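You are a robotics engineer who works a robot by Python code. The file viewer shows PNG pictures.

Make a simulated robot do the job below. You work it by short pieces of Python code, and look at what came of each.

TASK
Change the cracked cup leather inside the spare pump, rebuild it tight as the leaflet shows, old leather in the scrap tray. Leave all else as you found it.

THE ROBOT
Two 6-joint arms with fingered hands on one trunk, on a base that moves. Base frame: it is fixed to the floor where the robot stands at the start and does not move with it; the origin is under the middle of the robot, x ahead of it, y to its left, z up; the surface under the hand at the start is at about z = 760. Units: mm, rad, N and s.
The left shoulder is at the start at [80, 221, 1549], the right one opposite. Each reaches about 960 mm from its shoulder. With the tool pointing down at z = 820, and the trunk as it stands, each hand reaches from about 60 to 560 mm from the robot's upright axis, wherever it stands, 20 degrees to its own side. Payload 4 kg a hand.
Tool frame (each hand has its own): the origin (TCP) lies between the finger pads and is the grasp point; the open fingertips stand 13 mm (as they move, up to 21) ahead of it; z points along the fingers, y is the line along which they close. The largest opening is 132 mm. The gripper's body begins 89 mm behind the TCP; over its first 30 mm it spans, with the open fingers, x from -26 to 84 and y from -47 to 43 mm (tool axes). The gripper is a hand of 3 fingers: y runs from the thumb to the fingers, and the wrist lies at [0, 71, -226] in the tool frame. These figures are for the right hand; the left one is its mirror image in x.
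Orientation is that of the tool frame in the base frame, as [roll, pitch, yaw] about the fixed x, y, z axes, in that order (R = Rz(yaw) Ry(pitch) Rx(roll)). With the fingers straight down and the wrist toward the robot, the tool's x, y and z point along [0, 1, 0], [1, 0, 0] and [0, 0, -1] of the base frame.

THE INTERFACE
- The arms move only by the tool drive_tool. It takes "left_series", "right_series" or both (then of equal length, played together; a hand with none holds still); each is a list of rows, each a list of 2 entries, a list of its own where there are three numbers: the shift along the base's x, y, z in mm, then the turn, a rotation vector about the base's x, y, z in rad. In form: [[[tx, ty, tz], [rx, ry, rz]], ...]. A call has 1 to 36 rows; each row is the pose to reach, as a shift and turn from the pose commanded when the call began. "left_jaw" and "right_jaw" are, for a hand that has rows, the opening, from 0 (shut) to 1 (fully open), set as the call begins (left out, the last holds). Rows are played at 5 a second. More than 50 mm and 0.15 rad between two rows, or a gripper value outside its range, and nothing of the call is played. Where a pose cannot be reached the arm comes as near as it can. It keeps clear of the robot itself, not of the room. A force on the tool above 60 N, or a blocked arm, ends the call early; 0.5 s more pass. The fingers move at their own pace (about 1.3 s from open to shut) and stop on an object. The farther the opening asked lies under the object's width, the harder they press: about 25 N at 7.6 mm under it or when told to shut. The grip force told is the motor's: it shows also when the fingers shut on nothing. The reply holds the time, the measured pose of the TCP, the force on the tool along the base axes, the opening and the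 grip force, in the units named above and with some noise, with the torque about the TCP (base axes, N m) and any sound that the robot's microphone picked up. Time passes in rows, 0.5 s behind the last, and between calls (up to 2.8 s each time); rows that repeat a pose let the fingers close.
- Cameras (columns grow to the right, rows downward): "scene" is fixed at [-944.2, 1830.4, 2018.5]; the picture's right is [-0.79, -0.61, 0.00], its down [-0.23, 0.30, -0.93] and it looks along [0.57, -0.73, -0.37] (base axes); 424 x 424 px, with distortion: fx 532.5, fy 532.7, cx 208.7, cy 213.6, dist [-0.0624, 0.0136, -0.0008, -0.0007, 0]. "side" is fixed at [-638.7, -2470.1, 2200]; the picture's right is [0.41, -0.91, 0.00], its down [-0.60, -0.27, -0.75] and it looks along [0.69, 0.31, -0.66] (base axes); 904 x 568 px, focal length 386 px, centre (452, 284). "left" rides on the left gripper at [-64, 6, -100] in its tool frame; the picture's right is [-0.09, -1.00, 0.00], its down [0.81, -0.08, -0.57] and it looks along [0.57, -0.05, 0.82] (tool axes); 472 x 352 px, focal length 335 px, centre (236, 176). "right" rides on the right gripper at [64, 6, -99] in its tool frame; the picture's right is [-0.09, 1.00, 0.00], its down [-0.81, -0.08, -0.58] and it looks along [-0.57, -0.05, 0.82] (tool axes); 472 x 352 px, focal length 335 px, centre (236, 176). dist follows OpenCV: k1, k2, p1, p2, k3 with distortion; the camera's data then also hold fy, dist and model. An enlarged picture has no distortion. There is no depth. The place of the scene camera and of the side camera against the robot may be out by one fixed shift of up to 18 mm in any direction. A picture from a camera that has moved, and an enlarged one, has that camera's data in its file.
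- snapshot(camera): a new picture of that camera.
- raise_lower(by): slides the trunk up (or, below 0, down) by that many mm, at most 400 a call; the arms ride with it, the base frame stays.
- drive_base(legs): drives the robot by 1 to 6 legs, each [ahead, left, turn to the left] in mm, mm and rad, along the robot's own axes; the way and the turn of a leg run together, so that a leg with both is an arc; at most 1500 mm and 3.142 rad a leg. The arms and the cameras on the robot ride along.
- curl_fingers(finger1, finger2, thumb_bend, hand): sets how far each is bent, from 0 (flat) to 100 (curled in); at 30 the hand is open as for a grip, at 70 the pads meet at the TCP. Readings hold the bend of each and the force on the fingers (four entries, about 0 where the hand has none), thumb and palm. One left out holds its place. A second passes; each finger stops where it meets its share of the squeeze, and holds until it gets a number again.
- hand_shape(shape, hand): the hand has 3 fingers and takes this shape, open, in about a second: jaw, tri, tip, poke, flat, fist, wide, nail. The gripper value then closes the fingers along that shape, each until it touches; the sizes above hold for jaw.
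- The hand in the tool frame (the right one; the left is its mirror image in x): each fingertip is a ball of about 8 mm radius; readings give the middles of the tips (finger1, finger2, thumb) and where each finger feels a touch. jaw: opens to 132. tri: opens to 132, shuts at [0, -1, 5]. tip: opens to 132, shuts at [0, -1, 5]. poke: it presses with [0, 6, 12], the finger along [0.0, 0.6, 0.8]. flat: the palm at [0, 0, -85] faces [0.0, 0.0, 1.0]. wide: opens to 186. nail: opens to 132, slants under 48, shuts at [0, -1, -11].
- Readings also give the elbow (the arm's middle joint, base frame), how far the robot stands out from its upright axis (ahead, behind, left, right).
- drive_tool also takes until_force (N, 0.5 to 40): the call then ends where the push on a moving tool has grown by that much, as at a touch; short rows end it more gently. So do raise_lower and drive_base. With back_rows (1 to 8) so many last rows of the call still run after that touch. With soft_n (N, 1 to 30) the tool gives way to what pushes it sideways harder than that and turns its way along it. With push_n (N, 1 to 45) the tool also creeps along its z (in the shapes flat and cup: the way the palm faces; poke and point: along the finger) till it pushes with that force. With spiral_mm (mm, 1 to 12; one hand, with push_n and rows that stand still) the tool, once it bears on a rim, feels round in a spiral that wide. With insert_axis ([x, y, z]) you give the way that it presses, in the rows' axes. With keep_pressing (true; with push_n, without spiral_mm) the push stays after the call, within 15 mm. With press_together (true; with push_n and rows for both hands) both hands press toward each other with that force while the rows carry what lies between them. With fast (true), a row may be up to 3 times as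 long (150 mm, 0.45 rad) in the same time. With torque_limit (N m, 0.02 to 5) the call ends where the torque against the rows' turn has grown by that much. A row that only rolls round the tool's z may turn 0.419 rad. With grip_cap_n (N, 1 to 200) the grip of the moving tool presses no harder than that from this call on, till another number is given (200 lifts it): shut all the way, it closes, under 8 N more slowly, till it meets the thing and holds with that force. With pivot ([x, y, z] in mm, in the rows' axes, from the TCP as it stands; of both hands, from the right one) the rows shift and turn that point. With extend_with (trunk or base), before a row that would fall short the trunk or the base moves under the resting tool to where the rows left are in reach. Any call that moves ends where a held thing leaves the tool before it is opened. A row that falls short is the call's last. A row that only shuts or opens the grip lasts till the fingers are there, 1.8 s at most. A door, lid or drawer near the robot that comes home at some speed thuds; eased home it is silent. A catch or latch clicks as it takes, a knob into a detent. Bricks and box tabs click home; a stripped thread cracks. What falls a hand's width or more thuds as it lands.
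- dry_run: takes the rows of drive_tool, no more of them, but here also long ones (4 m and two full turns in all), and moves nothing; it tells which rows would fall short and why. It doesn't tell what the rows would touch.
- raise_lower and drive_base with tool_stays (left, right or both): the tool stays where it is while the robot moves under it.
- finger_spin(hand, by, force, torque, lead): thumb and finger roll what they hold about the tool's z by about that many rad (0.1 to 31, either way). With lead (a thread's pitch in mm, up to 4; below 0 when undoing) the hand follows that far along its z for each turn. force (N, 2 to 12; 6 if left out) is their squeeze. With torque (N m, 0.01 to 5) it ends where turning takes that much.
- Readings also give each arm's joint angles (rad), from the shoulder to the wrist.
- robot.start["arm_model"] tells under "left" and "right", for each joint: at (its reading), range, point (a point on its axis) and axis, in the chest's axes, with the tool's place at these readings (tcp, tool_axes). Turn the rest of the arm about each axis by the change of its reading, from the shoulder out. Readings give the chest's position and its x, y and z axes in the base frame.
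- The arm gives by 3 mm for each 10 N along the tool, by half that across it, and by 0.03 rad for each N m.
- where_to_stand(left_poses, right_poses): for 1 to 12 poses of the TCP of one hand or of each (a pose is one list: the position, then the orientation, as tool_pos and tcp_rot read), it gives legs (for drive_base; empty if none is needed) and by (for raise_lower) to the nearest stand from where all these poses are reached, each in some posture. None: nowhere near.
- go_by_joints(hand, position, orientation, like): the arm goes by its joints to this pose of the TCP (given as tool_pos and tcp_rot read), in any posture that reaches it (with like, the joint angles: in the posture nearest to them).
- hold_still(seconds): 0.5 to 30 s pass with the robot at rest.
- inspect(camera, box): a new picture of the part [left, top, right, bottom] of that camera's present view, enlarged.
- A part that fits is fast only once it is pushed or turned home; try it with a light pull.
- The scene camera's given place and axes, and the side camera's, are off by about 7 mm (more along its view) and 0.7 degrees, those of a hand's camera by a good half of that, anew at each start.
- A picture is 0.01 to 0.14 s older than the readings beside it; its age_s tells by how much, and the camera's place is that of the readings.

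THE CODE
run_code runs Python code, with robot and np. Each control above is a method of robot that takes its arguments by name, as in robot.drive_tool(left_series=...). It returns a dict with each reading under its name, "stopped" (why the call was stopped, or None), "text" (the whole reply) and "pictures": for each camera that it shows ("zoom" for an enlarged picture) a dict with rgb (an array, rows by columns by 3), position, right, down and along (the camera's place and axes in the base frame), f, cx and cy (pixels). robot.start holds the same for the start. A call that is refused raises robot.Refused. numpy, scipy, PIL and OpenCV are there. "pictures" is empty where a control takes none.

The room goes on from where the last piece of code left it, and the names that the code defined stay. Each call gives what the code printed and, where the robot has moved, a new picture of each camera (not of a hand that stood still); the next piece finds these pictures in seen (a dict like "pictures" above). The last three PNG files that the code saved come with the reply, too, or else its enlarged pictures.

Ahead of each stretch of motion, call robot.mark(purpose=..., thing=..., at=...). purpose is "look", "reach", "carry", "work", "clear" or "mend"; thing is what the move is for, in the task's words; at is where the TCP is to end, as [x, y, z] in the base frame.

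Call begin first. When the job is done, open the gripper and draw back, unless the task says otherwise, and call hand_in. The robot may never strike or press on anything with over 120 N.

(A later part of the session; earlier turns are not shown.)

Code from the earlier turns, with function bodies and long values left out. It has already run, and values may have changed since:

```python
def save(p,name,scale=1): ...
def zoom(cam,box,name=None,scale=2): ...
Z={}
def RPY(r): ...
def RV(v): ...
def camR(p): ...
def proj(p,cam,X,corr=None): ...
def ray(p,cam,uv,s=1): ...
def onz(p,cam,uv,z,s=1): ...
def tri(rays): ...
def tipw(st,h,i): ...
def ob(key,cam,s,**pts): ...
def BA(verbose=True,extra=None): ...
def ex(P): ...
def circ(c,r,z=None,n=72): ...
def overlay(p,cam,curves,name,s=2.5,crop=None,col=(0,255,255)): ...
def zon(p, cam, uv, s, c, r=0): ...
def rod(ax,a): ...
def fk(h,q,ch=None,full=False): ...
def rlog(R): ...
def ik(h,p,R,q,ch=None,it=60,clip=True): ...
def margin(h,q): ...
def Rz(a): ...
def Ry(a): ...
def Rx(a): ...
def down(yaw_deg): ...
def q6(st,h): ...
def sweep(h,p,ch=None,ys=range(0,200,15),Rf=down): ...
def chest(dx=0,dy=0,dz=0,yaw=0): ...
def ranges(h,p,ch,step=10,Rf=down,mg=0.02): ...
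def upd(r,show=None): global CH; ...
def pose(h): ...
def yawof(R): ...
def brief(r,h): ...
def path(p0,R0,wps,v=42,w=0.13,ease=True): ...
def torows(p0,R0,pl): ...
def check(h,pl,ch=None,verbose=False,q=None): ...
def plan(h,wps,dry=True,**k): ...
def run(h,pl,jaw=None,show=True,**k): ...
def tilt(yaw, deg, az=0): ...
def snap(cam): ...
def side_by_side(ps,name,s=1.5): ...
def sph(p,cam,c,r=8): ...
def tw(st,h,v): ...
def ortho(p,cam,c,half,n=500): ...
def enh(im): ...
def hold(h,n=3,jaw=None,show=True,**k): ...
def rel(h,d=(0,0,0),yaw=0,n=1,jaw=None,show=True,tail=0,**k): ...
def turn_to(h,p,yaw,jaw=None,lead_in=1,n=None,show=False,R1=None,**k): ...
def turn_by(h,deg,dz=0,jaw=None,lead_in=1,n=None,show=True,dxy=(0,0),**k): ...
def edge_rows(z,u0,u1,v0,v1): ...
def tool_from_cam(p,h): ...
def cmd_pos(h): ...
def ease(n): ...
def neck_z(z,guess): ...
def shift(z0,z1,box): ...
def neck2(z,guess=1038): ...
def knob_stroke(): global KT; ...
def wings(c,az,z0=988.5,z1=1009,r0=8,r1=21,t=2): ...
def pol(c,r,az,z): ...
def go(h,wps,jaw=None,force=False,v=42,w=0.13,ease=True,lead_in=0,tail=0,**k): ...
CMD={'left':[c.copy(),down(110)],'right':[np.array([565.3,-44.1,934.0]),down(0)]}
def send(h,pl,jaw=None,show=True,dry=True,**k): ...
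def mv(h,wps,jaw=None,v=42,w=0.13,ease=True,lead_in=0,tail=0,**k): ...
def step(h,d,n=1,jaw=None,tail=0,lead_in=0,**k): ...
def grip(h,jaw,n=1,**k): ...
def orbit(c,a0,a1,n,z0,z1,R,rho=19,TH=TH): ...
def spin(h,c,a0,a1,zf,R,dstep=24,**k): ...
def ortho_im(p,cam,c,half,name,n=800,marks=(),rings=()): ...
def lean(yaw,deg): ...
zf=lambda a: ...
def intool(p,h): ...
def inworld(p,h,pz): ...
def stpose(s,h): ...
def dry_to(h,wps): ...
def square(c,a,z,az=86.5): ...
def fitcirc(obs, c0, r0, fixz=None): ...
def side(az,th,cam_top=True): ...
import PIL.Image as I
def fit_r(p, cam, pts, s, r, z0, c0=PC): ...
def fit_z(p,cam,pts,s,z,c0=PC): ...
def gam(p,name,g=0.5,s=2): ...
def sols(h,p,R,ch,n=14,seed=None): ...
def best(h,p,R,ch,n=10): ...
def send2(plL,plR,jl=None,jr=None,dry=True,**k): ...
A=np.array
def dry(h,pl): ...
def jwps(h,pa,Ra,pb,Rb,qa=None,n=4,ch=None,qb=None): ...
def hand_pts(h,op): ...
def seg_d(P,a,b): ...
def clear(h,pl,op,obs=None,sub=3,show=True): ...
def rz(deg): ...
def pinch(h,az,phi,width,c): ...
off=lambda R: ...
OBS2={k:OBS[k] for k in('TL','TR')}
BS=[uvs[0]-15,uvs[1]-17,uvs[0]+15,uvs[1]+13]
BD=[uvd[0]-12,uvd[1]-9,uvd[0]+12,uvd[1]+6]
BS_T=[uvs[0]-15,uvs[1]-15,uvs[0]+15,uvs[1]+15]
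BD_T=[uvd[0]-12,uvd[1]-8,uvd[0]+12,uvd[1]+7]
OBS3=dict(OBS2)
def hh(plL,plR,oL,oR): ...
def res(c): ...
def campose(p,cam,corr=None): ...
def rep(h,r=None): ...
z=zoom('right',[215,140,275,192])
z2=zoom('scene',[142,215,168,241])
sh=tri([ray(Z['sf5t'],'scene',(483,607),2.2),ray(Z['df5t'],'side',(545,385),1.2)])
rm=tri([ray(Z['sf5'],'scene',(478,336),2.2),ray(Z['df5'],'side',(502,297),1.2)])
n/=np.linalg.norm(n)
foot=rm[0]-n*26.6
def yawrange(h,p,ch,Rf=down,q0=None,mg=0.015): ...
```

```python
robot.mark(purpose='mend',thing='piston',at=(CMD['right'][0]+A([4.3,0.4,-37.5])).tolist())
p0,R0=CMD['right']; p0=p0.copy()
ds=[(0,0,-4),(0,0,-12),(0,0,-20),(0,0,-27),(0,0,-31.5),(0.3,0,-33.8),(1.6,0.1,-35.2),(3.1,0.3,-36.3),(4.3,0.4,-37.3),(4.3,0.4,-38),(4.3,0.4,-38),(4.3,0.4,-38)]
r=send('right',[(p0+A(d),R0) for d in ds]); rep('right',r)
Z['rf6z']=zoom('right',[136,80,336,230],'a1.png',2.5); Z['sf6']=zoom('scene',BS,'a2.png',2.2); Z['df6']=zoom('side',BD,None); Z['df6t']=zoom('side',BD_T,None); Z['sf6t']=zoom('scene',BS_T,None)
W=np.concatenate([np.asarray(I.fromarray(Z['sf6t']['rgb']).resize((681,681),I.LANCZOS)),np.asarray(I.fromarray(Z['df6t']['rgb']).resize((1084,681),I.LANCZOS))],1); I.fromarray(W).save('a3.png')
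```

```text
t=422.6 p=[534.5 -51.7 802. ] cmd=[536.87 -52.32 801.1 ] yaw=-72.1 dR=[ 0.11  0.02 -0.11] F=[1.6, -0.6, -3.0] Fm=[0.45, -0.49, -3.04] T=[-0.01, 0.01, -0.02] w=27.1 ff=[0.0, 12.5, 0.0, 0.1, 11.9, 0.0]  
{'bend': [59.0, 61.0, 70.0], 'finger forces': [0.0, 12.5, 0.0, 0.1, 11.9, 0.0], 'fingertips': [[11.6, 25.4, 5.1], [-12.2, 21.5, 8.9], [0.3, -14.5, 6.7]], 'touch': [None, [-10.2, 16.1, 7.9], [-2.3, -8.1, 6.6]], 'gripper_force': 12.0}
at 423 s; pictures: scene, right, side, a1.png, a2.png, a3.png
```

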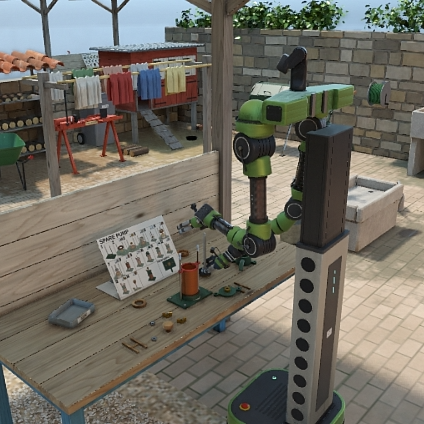

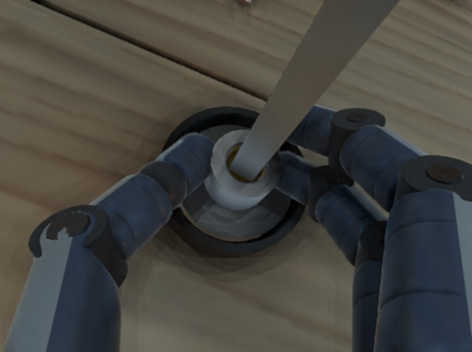

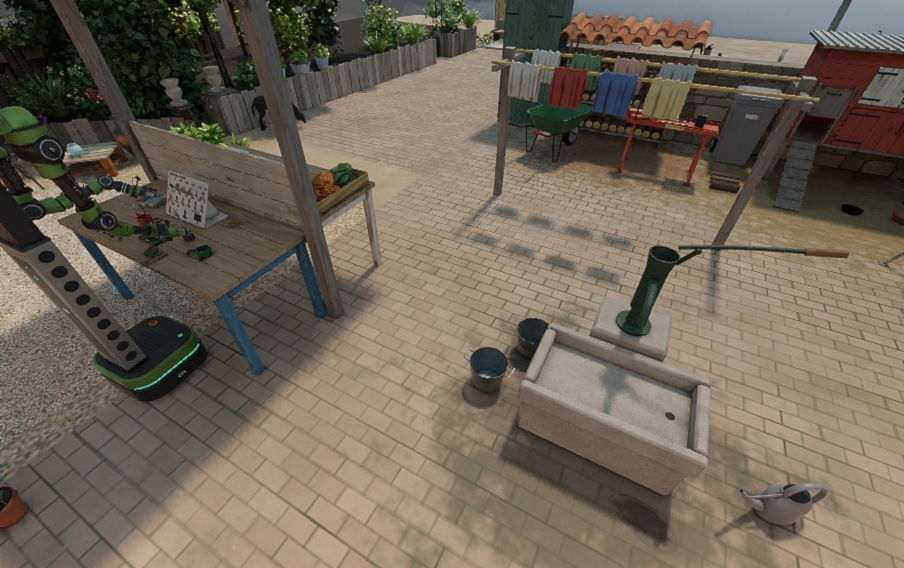

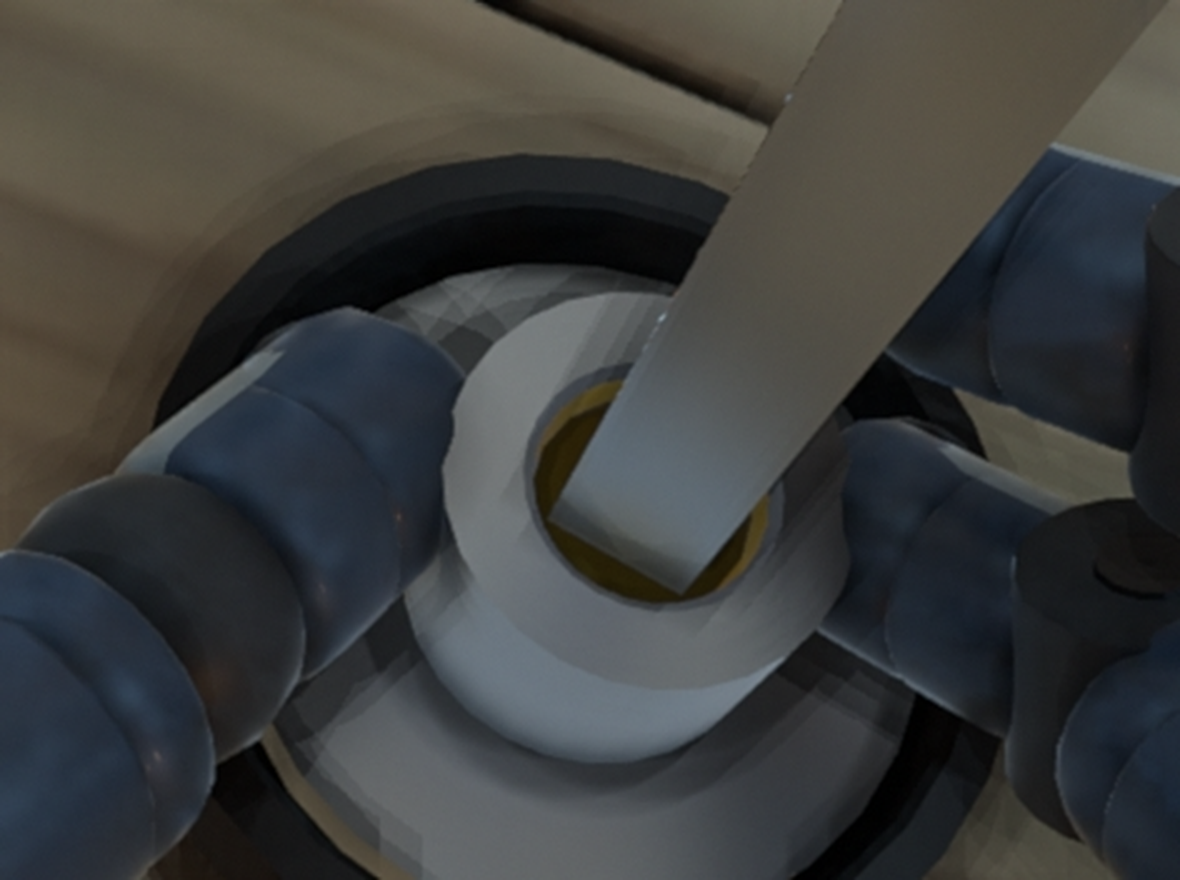

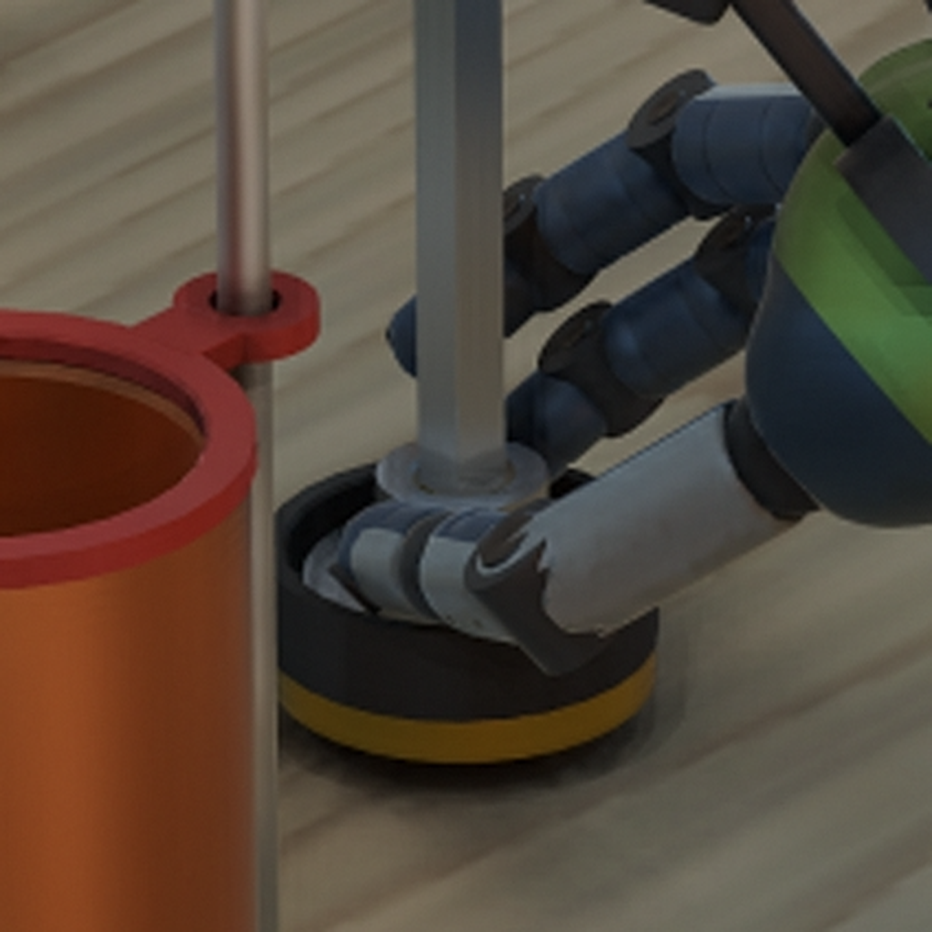

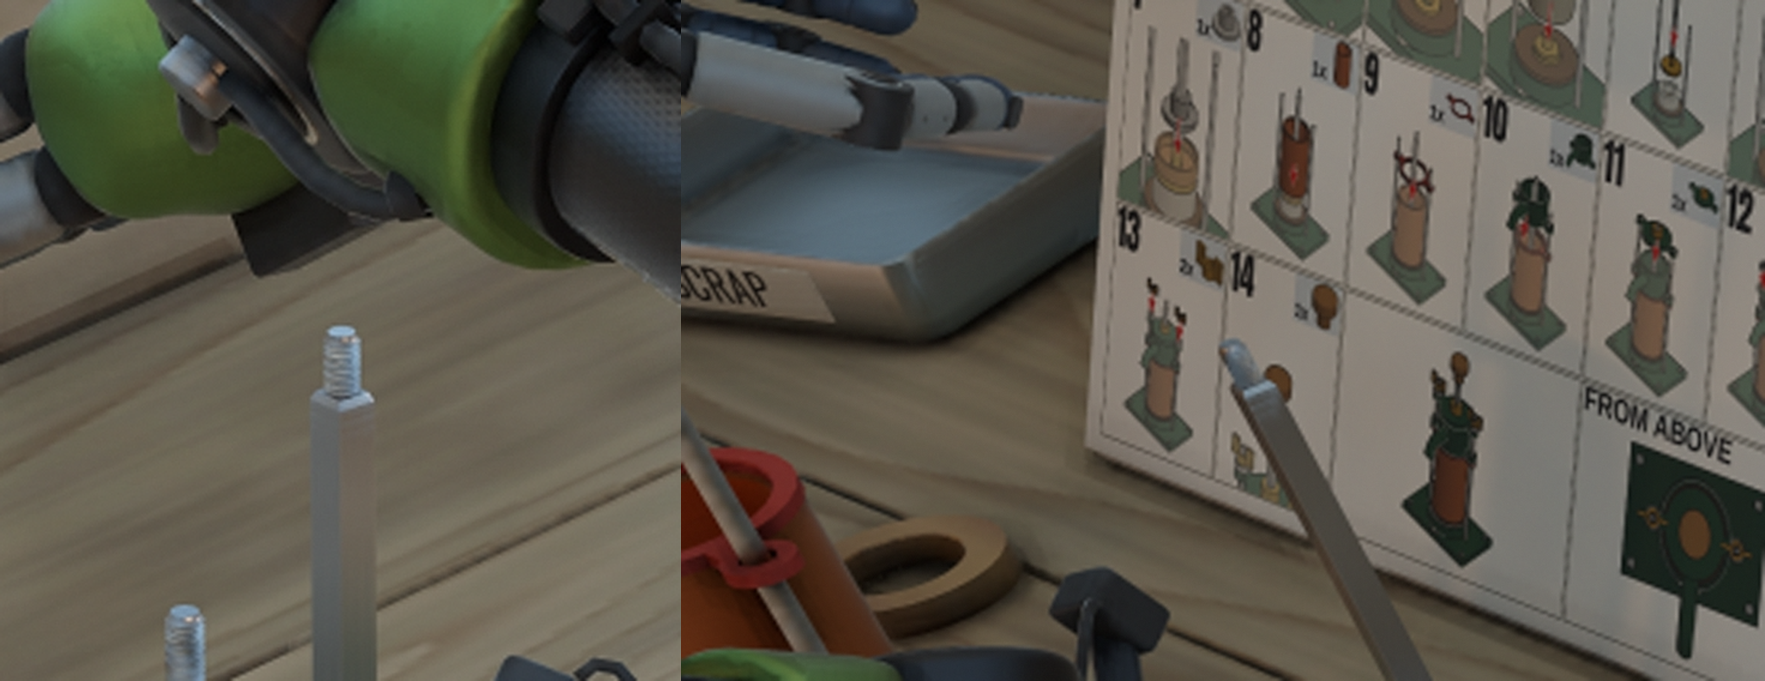

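```python
top=tri([ray(Z['sf6t'],'scene',(341,331),681/424),ray(Z['df6t'],'side',(1231-681,345),1084/Z['df6t']['rgb'].shape[1])]); print(top)
M=top[0][:2]+A([1.0,0])
for az in (-10,-20,-30):
  for th in (78,74):
    R_=side(az,th); p_=A([*(M-off(R_)),962.])
    print(az,th,[hh([(p_,R_)],[(CMD['right'][0]+A([0,0,z]),CMD['right'][1])],30,30) for z in (0,10,25)],clear('left',[(p_,R_)],30,OBS2,show=False))
for y in (20,50,80,110,170,215,260):
    R_=down(y); p_=A([*M,968.]); print(y,[hh([(p_,R_)],[(CMD['right'][0]+A([0,0,z]),CMD['right'][1])],30,30) for z in (0,10,25)],clear('left',[(p_,R_)],30,OBS2,show=False))
```

```text
(array([536.96, -57.18, 991.  ]), [0.14272309188396776, 0.1427230918840777])
-10 78 [np.float64(12.1), np.float64(3.4), np.float64(-8.7)] {'TL': (164.8, 0), 'TR': (87.2, 0), 'barrel': (113.4, 0)}
-10 74 [np.float64(19.1), np.float64(11.2), np.float64(-1.5)] {'TL': (164.0, 0), 'TR': (85.6, 0), 'barrel': (120.2, 0)}
-20 78 [np.float64(23.0), np.float64(15.4), np.float64(3.0)] {'TL': (123.9, 0), 'TR': (56.5, 0), 'barrel': (82.2, 0)}
-20 74 [np.float64(29.0), np.float64(21.6), np.float64(9.5)] {'TL': (123.8, 0), 'TR': (55.2, 0), 'barrel': (91.0, 0)}
-30 78 [np.float64(33.2), np.float64(25.7), np.float64(14.0)] {'TL': (82.7, 0), 'TR': (27.2, 0), 'barrel': (54.3, 0)}
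-30 74 [np.float64(38.7), np.float64(30.9), np.float64(19.7)] {'TL': (83.8, 0), 'TR': (26.5, 0), 'barrel': (65.4, 0)}
20 [np.float64(38.6), np.float64(31.8), np.float64(23.1)] {'TL': (258.3, 0), 'TR': (158.7, 0), 'barrel': (177.7, 0)}
50 [np.float64(47.0), np.float64(41.0), np.float64(33.3)] {'TL': (236.1, 0), 'TR': (141.7, 0), 'barrel': (165.6, 0)}
80 [np.float64(42.0), np.float64(35.6), np.float64(27.3)] {'TL': (222.9, 0), 'TR': (122.4, 0), 'barrel': (154.6, 0)}
110 [np.float64(34.0), np.float64(26.6), np.float64(17.3)] {'TL': (222.6, 0), 'TR': (117.1, 0), 'barrel': (155.2, 0)}
170 [np.float64(33.2), np.float64(25.7), np.float64(15.9)] {'TL': (212.9, 0), 'TR': (125.8, 0), 'barrel': (164.8, 0)}
215 [np.float64(34.6), np.float64(27.2), np.float64(18.0)] {'TL': (214.6, 0), 'TR': (113.2, 0), 'barrel': (181.1, 0)}
260 [np.float64(48.0), np.float64(42.0), np.float64(34.5)] {'TL': (228.8, 0), 'TR': (131.3, 0), 'barrel': (161.0, 0)}
at 423 s; pictures: none, as the robot has not moved
```

```python
Rs_=side(-13,76); ps_=A([*(M-off(Rs_)),961.])
pL,RL=CMD['left']; pL=pL.copy()
pl=path(pL,RL,[(A([540,-15,1040]),side(-11,70)),(ps_+A([0,0,55]),Rs_),(ps_,Rs_)],v=26)
print(dry('left',pl),hh(pl,[tuple(CMD['right'])],36,30)); OBS3['rod']=([*M,790],[*M,987],6.5); clear('left',pl,36,OBS3)
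robot.mark(purpose='reach',thing='piston rod',at=ps_.tolist())
r=send('left',pl+[pl[-1]])
print(r['right_contact_force'])
Z['lr1']=snap('left'); overlay(intool(Z['lr1'],'left'),'left',[(square([0,0],10,z,0)@A([[1,0,0],[0,1,0],[0,0,1]])+A([*M,0])-A([0,0,0])-CMD['left'][0])@CMD['left'][1] for z in ()]+[(square(M,10,z,80)-CMD['left'][0])@CMD['left'][1] for z in (977,960)],'a1.png',2.5)
Z['sr1t']=zoom('scene',A(BS_T)+A([0,8,0,8]),'a2.png',2.2); Z['dr1t']=zoom('side',A(BD_T)+A([0,3,0,3]),'a3.png',1.2)
```

```text
ok 17.8
{'TL': (118.4, 0), 'TR': (63.7, 3), 'barrel': (106.9, 9), 'rod': (10.5, 7), 'head': (225.3, 9)} zmin 939.1
t=425.1 p=[535.  -56.2 958.9] cmd=[533.58 -56.16 961.  ] yaw=77.1 dR=[-0.28 -0.03  0.13] F=[-0.3, -0.5, -0.5] Fm=None T=[-0.03, -0.03, 0.02] w=37.0 ff=[0.0, 0.0, 0.0, 0.0, 0.0, 0.1]  
[2.3, 1.0, -0.8]
at 425 s; pictures: scene, left, side, a1.png, a2.png, a3.png
```

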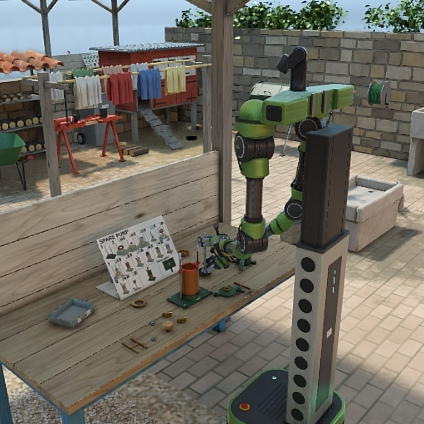

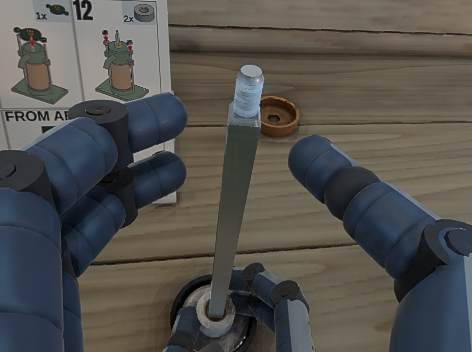

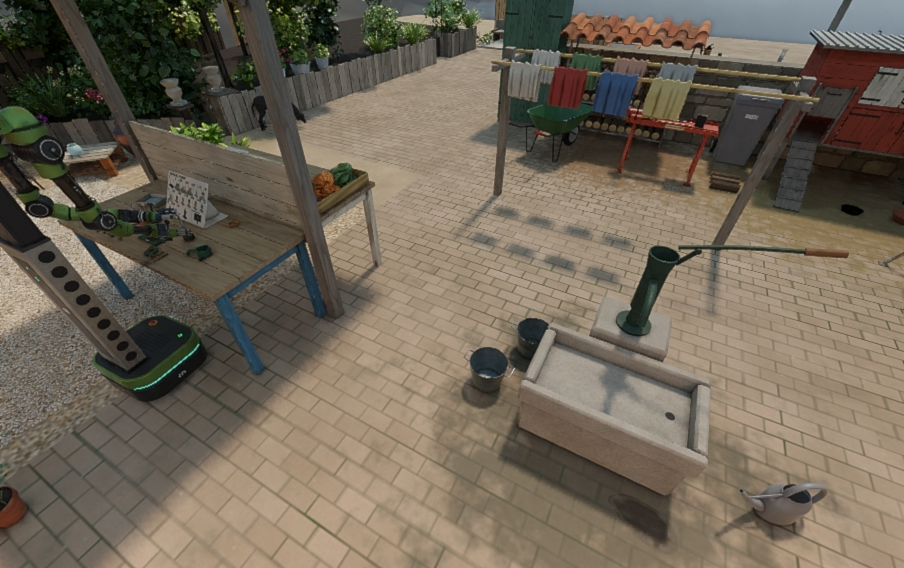

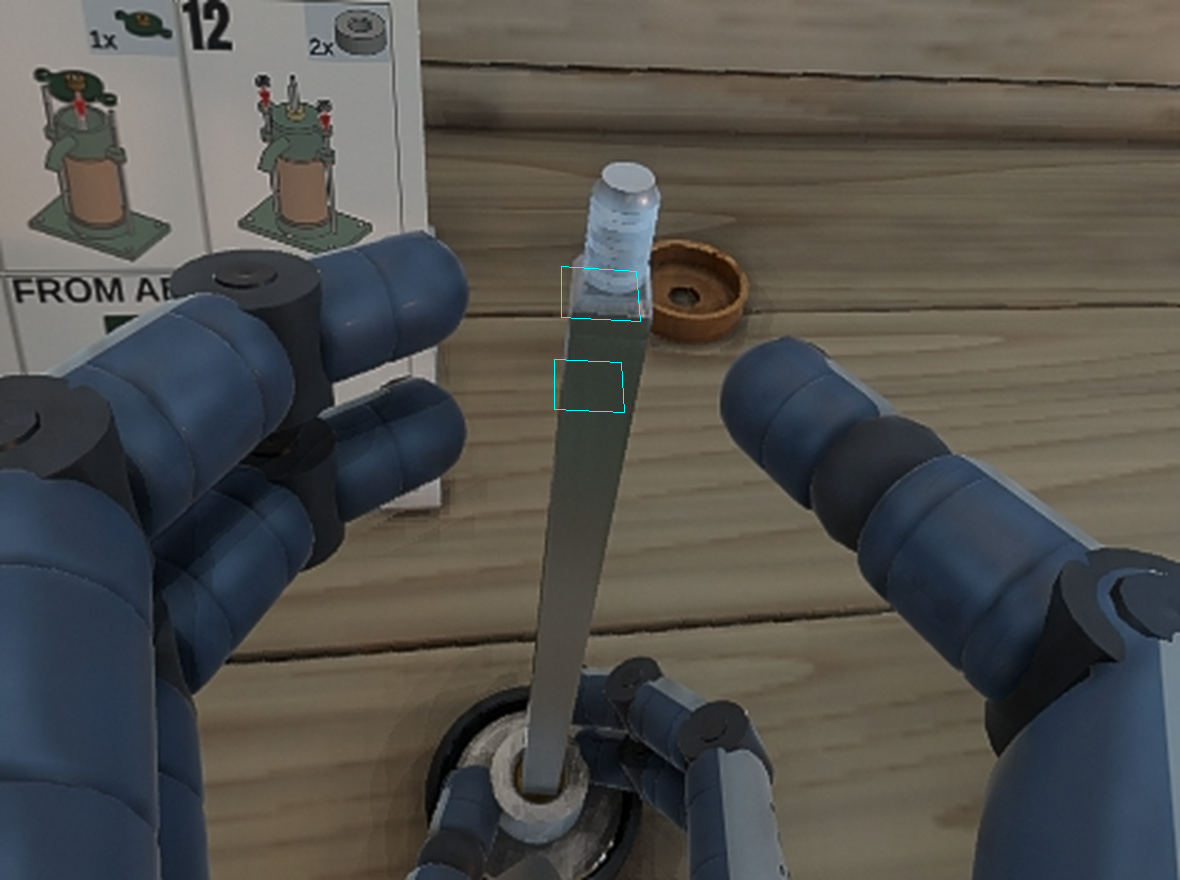

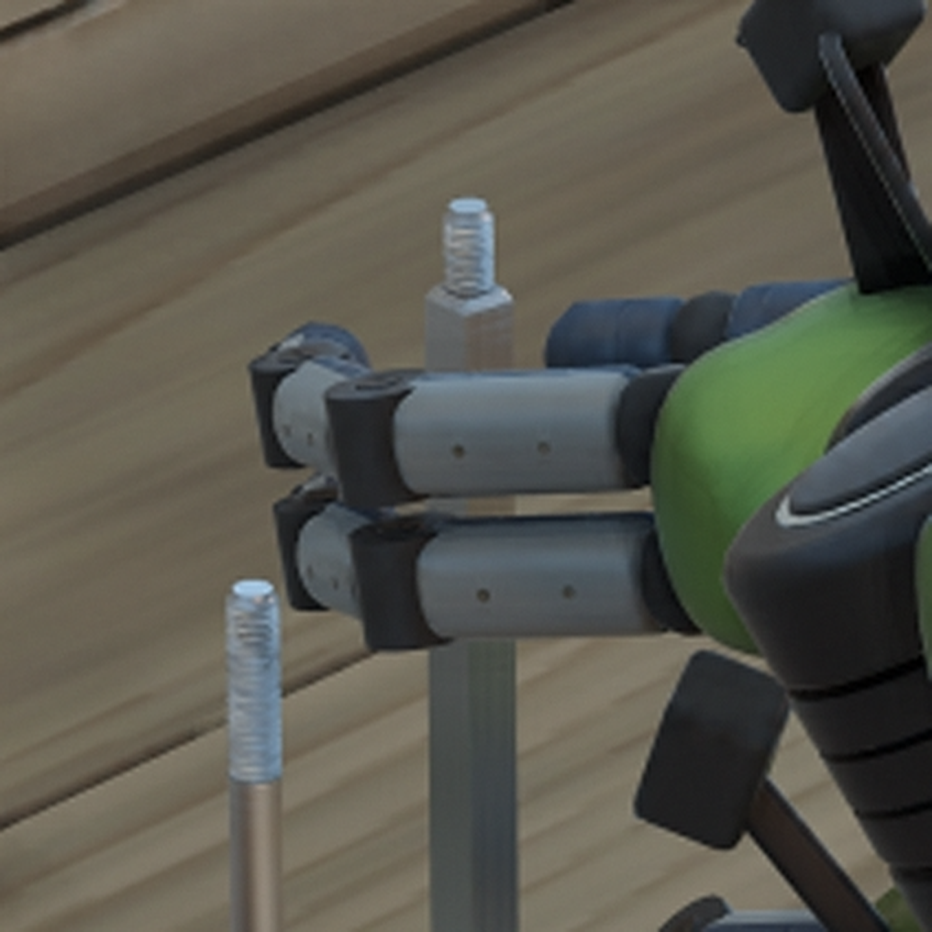

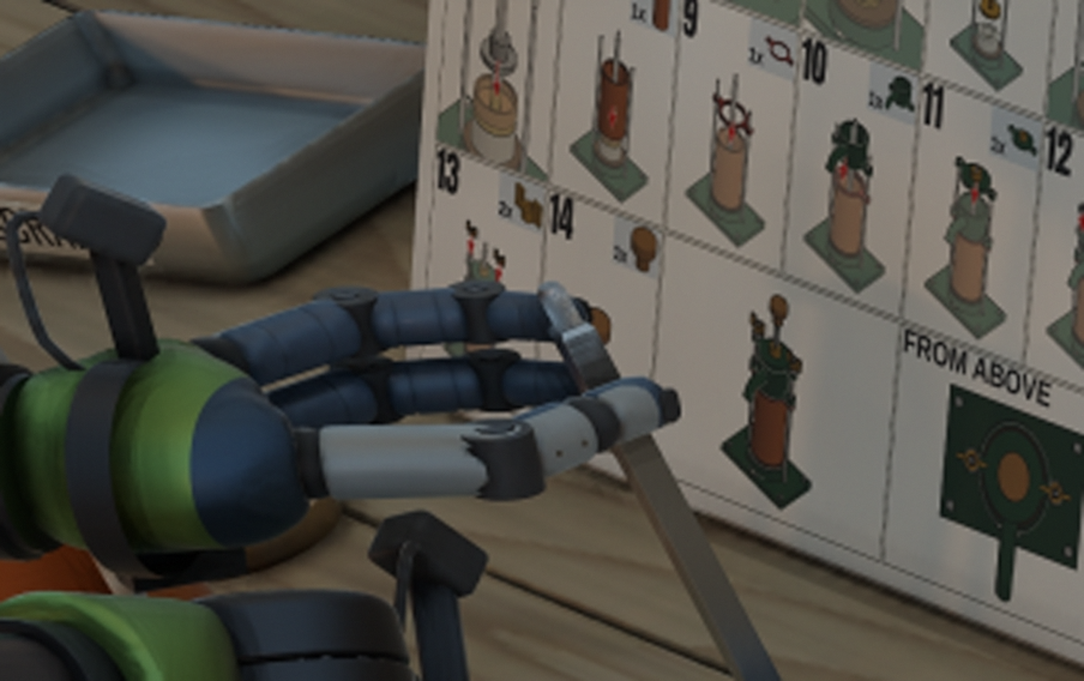

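```python
r=grip('left',0,n=2,grip_cap_n=22); rep('left',r); print(r['right_mean force'])
robot.mark(purpose='work',thing='follower',at=(CMD['right'][0]+A([0,0,10])).tolist())
r=step('right',[0,0,10],n=12,until_force=12); rep('right',r); rep('left',r); print('left F',r['left_contact_force'],r['left_tool_pos'])
Z['rf7z']=zoom('right',[136,80,336,230],'a1.png',2.5); Z['sf7']=zoom('scene',BS,'a2.png',2.2)
```

```text
t=427.1 p=[535.1 -56.1 959. ] cmd=[533.58 -56.16 961.  ] yaw=77.1 dR=[-0.28 -0.03  0.13] F=[-0.2, 0.1, 0.8] Fm=[-0.07, 0.07, 0.13] T=[0.04, 0.01, 0.06] w=7.5 ff=[10.5, 10.6, 0.1, 0.0, 20.9, 0.0]  
{'bend': [70.0, 69.0, 67.0], 'finger forces': [10.5, 10.6, 0.1, 0.0, 20.9, 0.0], 'fingertips': [[-11.6, 8.6, 4.8], [11.4, 8.2, 5.2], [0.2, -11.9, 3.3]], 'touch': [[-11.1, 4.1, 5.5], [12.5, 3.7, 4.7], [-1.1, -6.4, 3.2]], 'gripper_force': 21.5}
[1.23, 0.28, -1.02]
t=429.8 p=[532.8 -52.3 812.5] cmd=[536.87 -52.32 811.1 ] yaw=-72.1 dR=[ 0.11  0.02 -0.11] F=[0.4, -1.2, -1.4] Fm=None T=[0.02, -0.01, 0.04] w=26.8 ff=[0.0, 12.2, 0.0, 0.0, 12.0, 0.1]  ['heard: pop']
{'bend': [59.0, 61.0, 70.0], 'finger forces': [0.0, 12.2, 0.0, 0.0, 12.0, 0.1], 'fingertips': [[11.6, 25.4, 5.1], [-12.2, 21.5, 8.9], [0.3, -14.5, 6.7]], 'touch': [None, [-9.8, 16.4, 7.6], [-1.7, -8.4, 6.8]], 'gripper_force': 11.3}
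{'bend': [70.0, 69.0, 67.0], 'finger forces': [9.5, 10.8, 0.1, 0.1, 19.9, 0.1], 'fingertips': [[-11.6, 8.6, 4.8], [11.4, 8.2, 5.2], [0.2, -11.9, 3.3]], 'touch': [[-10.4, 4.5, 4.3], [12.3, 3.8, 5.2], [0.7, -5.9, 4.0]], 'gripper_force': 21.9}
left F [1.2, 0.5, 0.3] [535.0, -56.0, 959.0]
at 430 s; pictures: scene, right, left, side, a1.png, a2.png
```

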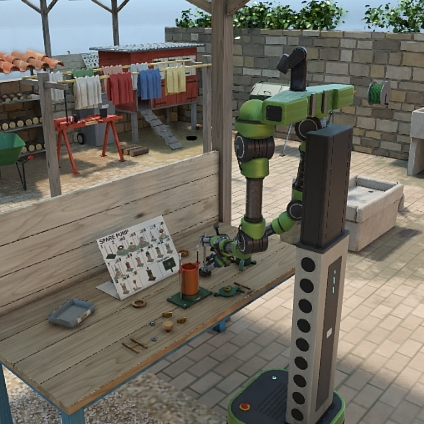

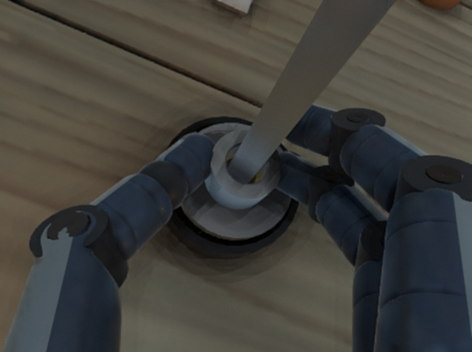

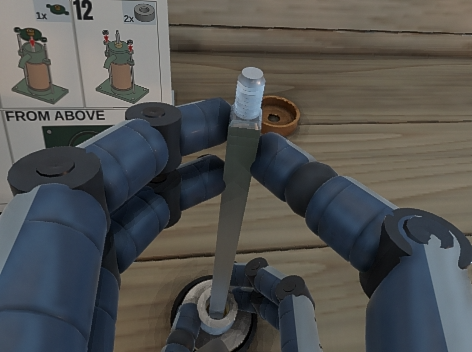

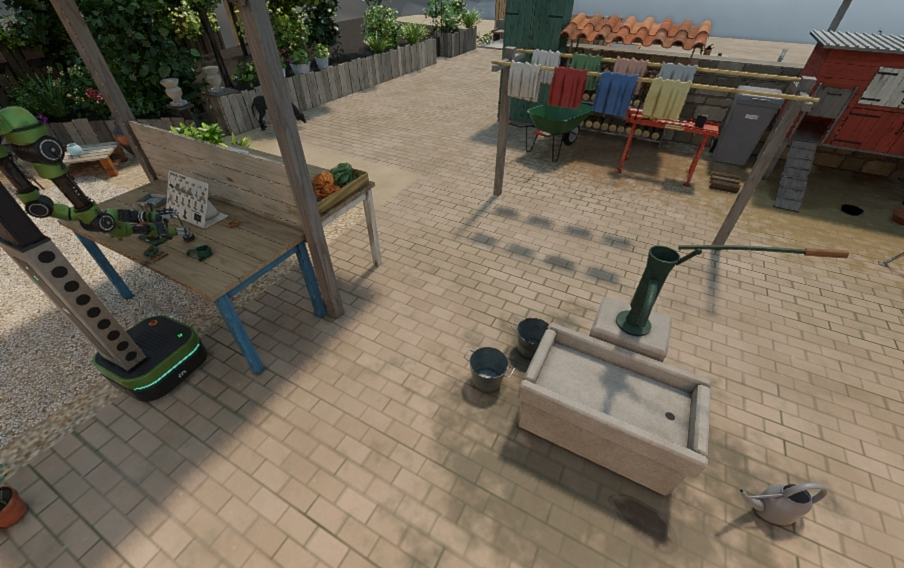

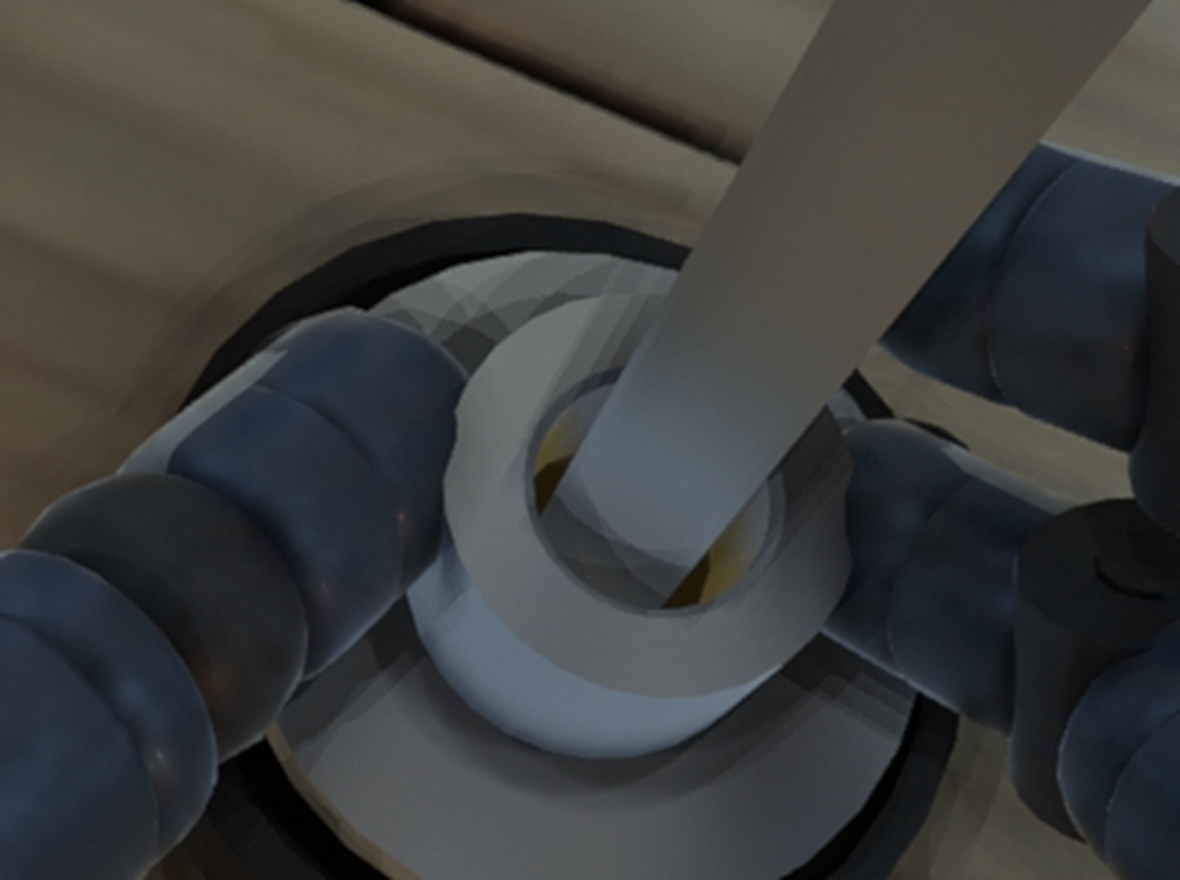

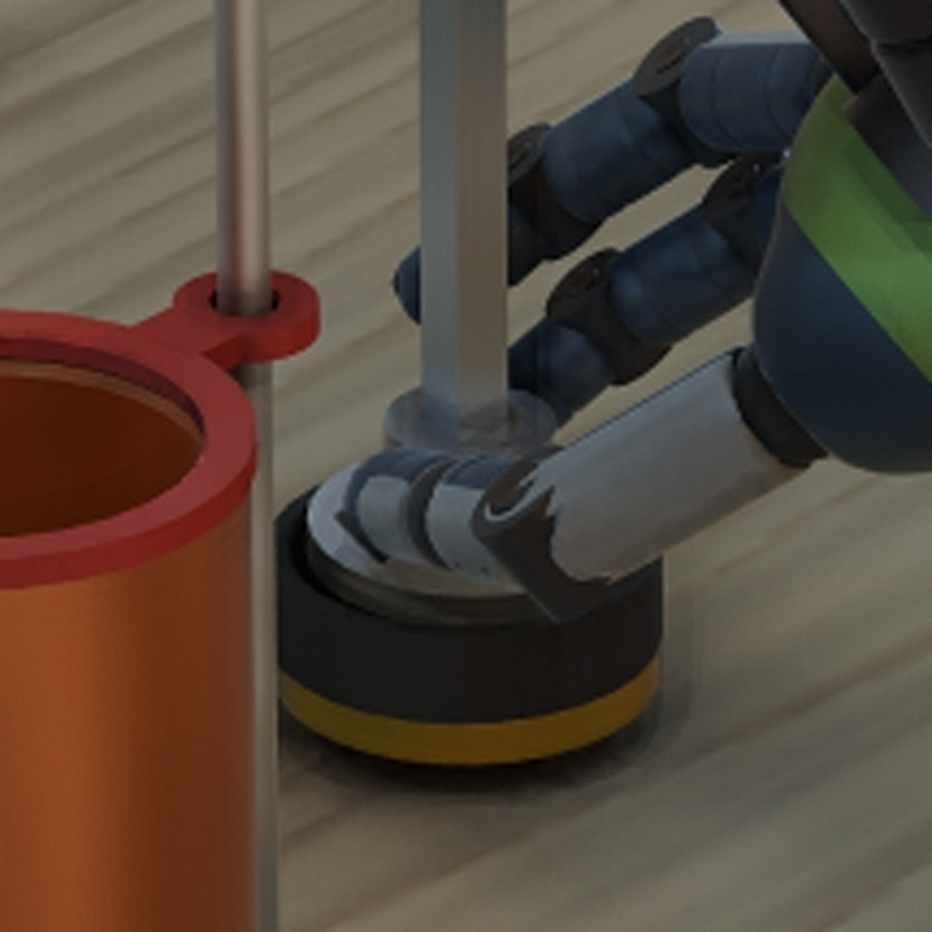

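```python
FOLL_SEAT=[CMD['right'][0]-A([0,0,10]),CMD['right'][1].copy()]
pL,RL=CMD['left']; pL=pL.copy(); pR,RR=CMD['right']; pR=pR.copy()
pwL,RwL=pinch('left',-6,55,65,[550,70,1045])
plL=[(pL,RL)]*2+path(pL,RL,[(pL+A([-4,1,50]),RL),(pL+A([0,25,80]),side(-11,70)),(pwL,RwL)],v=34)
FSp=A([608,-188,786.8]); RF=rz(-14)@RR
up=path(pR,RR,[(pR+A([0,0,222]),RR)],v=20)
top_=up[-1][0]
plR=[(pR,RR)]*5+up[:-1]+path(up[-2][0],RR,[(top_+A([3,-6,6]),RR),(top_+A([35,-65,-15]),rz(-6)@RR),(FSp+A([-4,10,110]),rz(-13)@RR),(FSp+A([0,0,14]),RF)],v=34)
print(len(plL),len(plR),dry('left',plL),dry('right',plR),hh(plL,plR,36,30))
for p_,R_ in plR[15:]: print(p_)
clear('right',plR[17:],30,OBS3)
```

```text
10 30 ok right hand would fall short: row 9, 10, 11, 12, 13, 14, 15, 16, 17, 18, 19, 20, 21, 22 (row 9: the arm would meet the other arm; short by 18.0 mm and 0.0 rad; another posture of the arm reaches the last pose; with extend_with the robot looks for a place from w 9.3
[536.87 -52.32 996.1 ]
[ 536.87  -52.32 1014.6 ]
[ 536.87  -52.32 1028.48]
[ 538.34  -55.3  1035.84]
[ 548.83  -75.15 1036.22]
[ 563.6  -102.13 1026.48]
[ 576.76 -126.44 1010.18]
[ 586.69 -144.82  985.64]
[ 594.4  -159.13  957.76]
[ 600.26 -170.27  928.05]
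[ 603.99 -177.98  896.94]
[ 606.05 -183.03  865.11]
[ 607.47 -186.64  833.05]
[ 607.97 -187.91  808.87]
[ 608.  -188.   800.8]
{'TL': (219.4, 0), 'TR': (109.9, 0), 'barrel': (167.5, 0), 'rod': (18.4, 4), 'head': (73.4, 12)} zmin 782.0
at 430 s; pictures: scene, side
```

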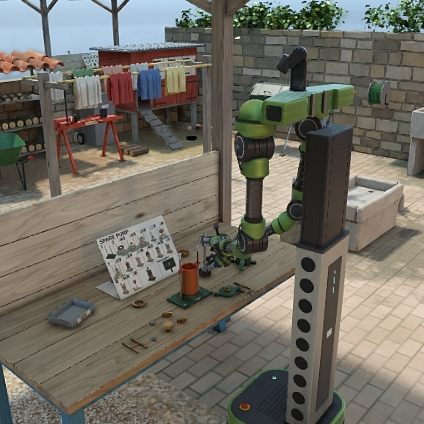

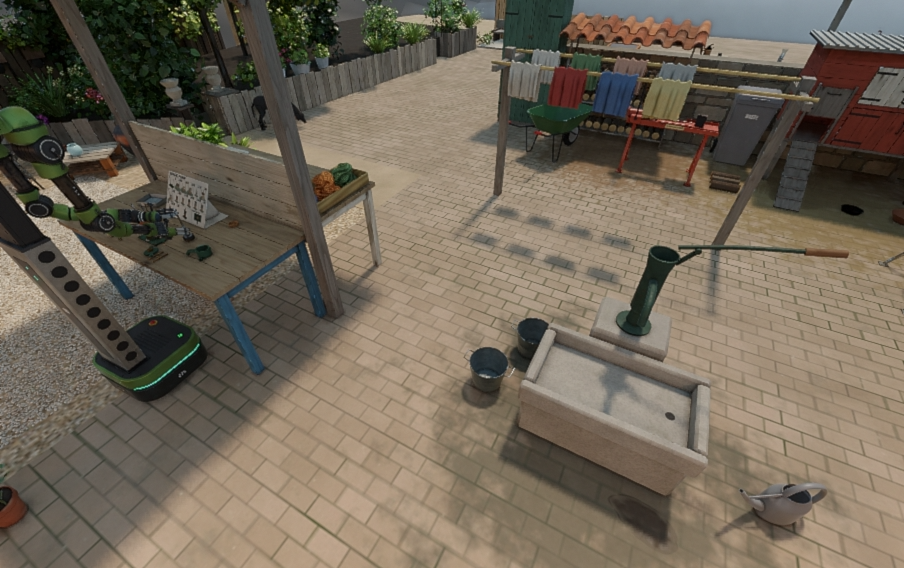

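```python
robot.mark(purpose='carry',thing='follower',at=FSp.tolist())
r=send2(plL,plR,jl=36); rep('right',r)
Z['rf8']=snap('right'); I.fromarray(Z['rf8']['rgb']).resize((1180,880),I.LANCZOS).save('a1.png')
Z['sf8']=zoom('scene',A(BS)+A([-1,0,-1,0]),'a2.png',2.2); Z['df8']=zoom('side',A(BD)+A([0,-3,18,8]),'a3.png',1.4)
```

```text
left t=437.2 p=[ 551.1   69.7 1053.6] cmd=[ 549.65   69.02 1052.43] dR=[-0.13 -0.03  0.2 ] F=[0.2, -0.2, 0.0] w=35.7 ff=[0.0, 0.0, 0.0, 0.0, 0.0, 0.0]
right t=437.2 p=[ 605.8 -187.4  800.2] cmd=[ 608.  -188.   800.8] dR=[ 0.22 -0.15 -0.04] F=[-0.7, -0.5, -1.5] w=26.7 ff=[0.1, 11.8, 0.0, 0.0, 11.7, 0.0]
{'bend': [59.0, 61.0, 70.0], 'finger forces': [0.1, 11.8, 0.0, 0.0, 11.7, 0.0], 'fingertips': [[11.6, 25.4, 5.1], [-12.2, 21.5, 8.9], [0.3, -14.5, 6.7]], 'touch': [None, [-10.3, 15.8, 8.3], [-2.2, -8.5, 7.3]], 'gripper_force': 11.4}
at 437 s; pictures: scene, right, left, side, a1.png, a2.png, a3.png
```

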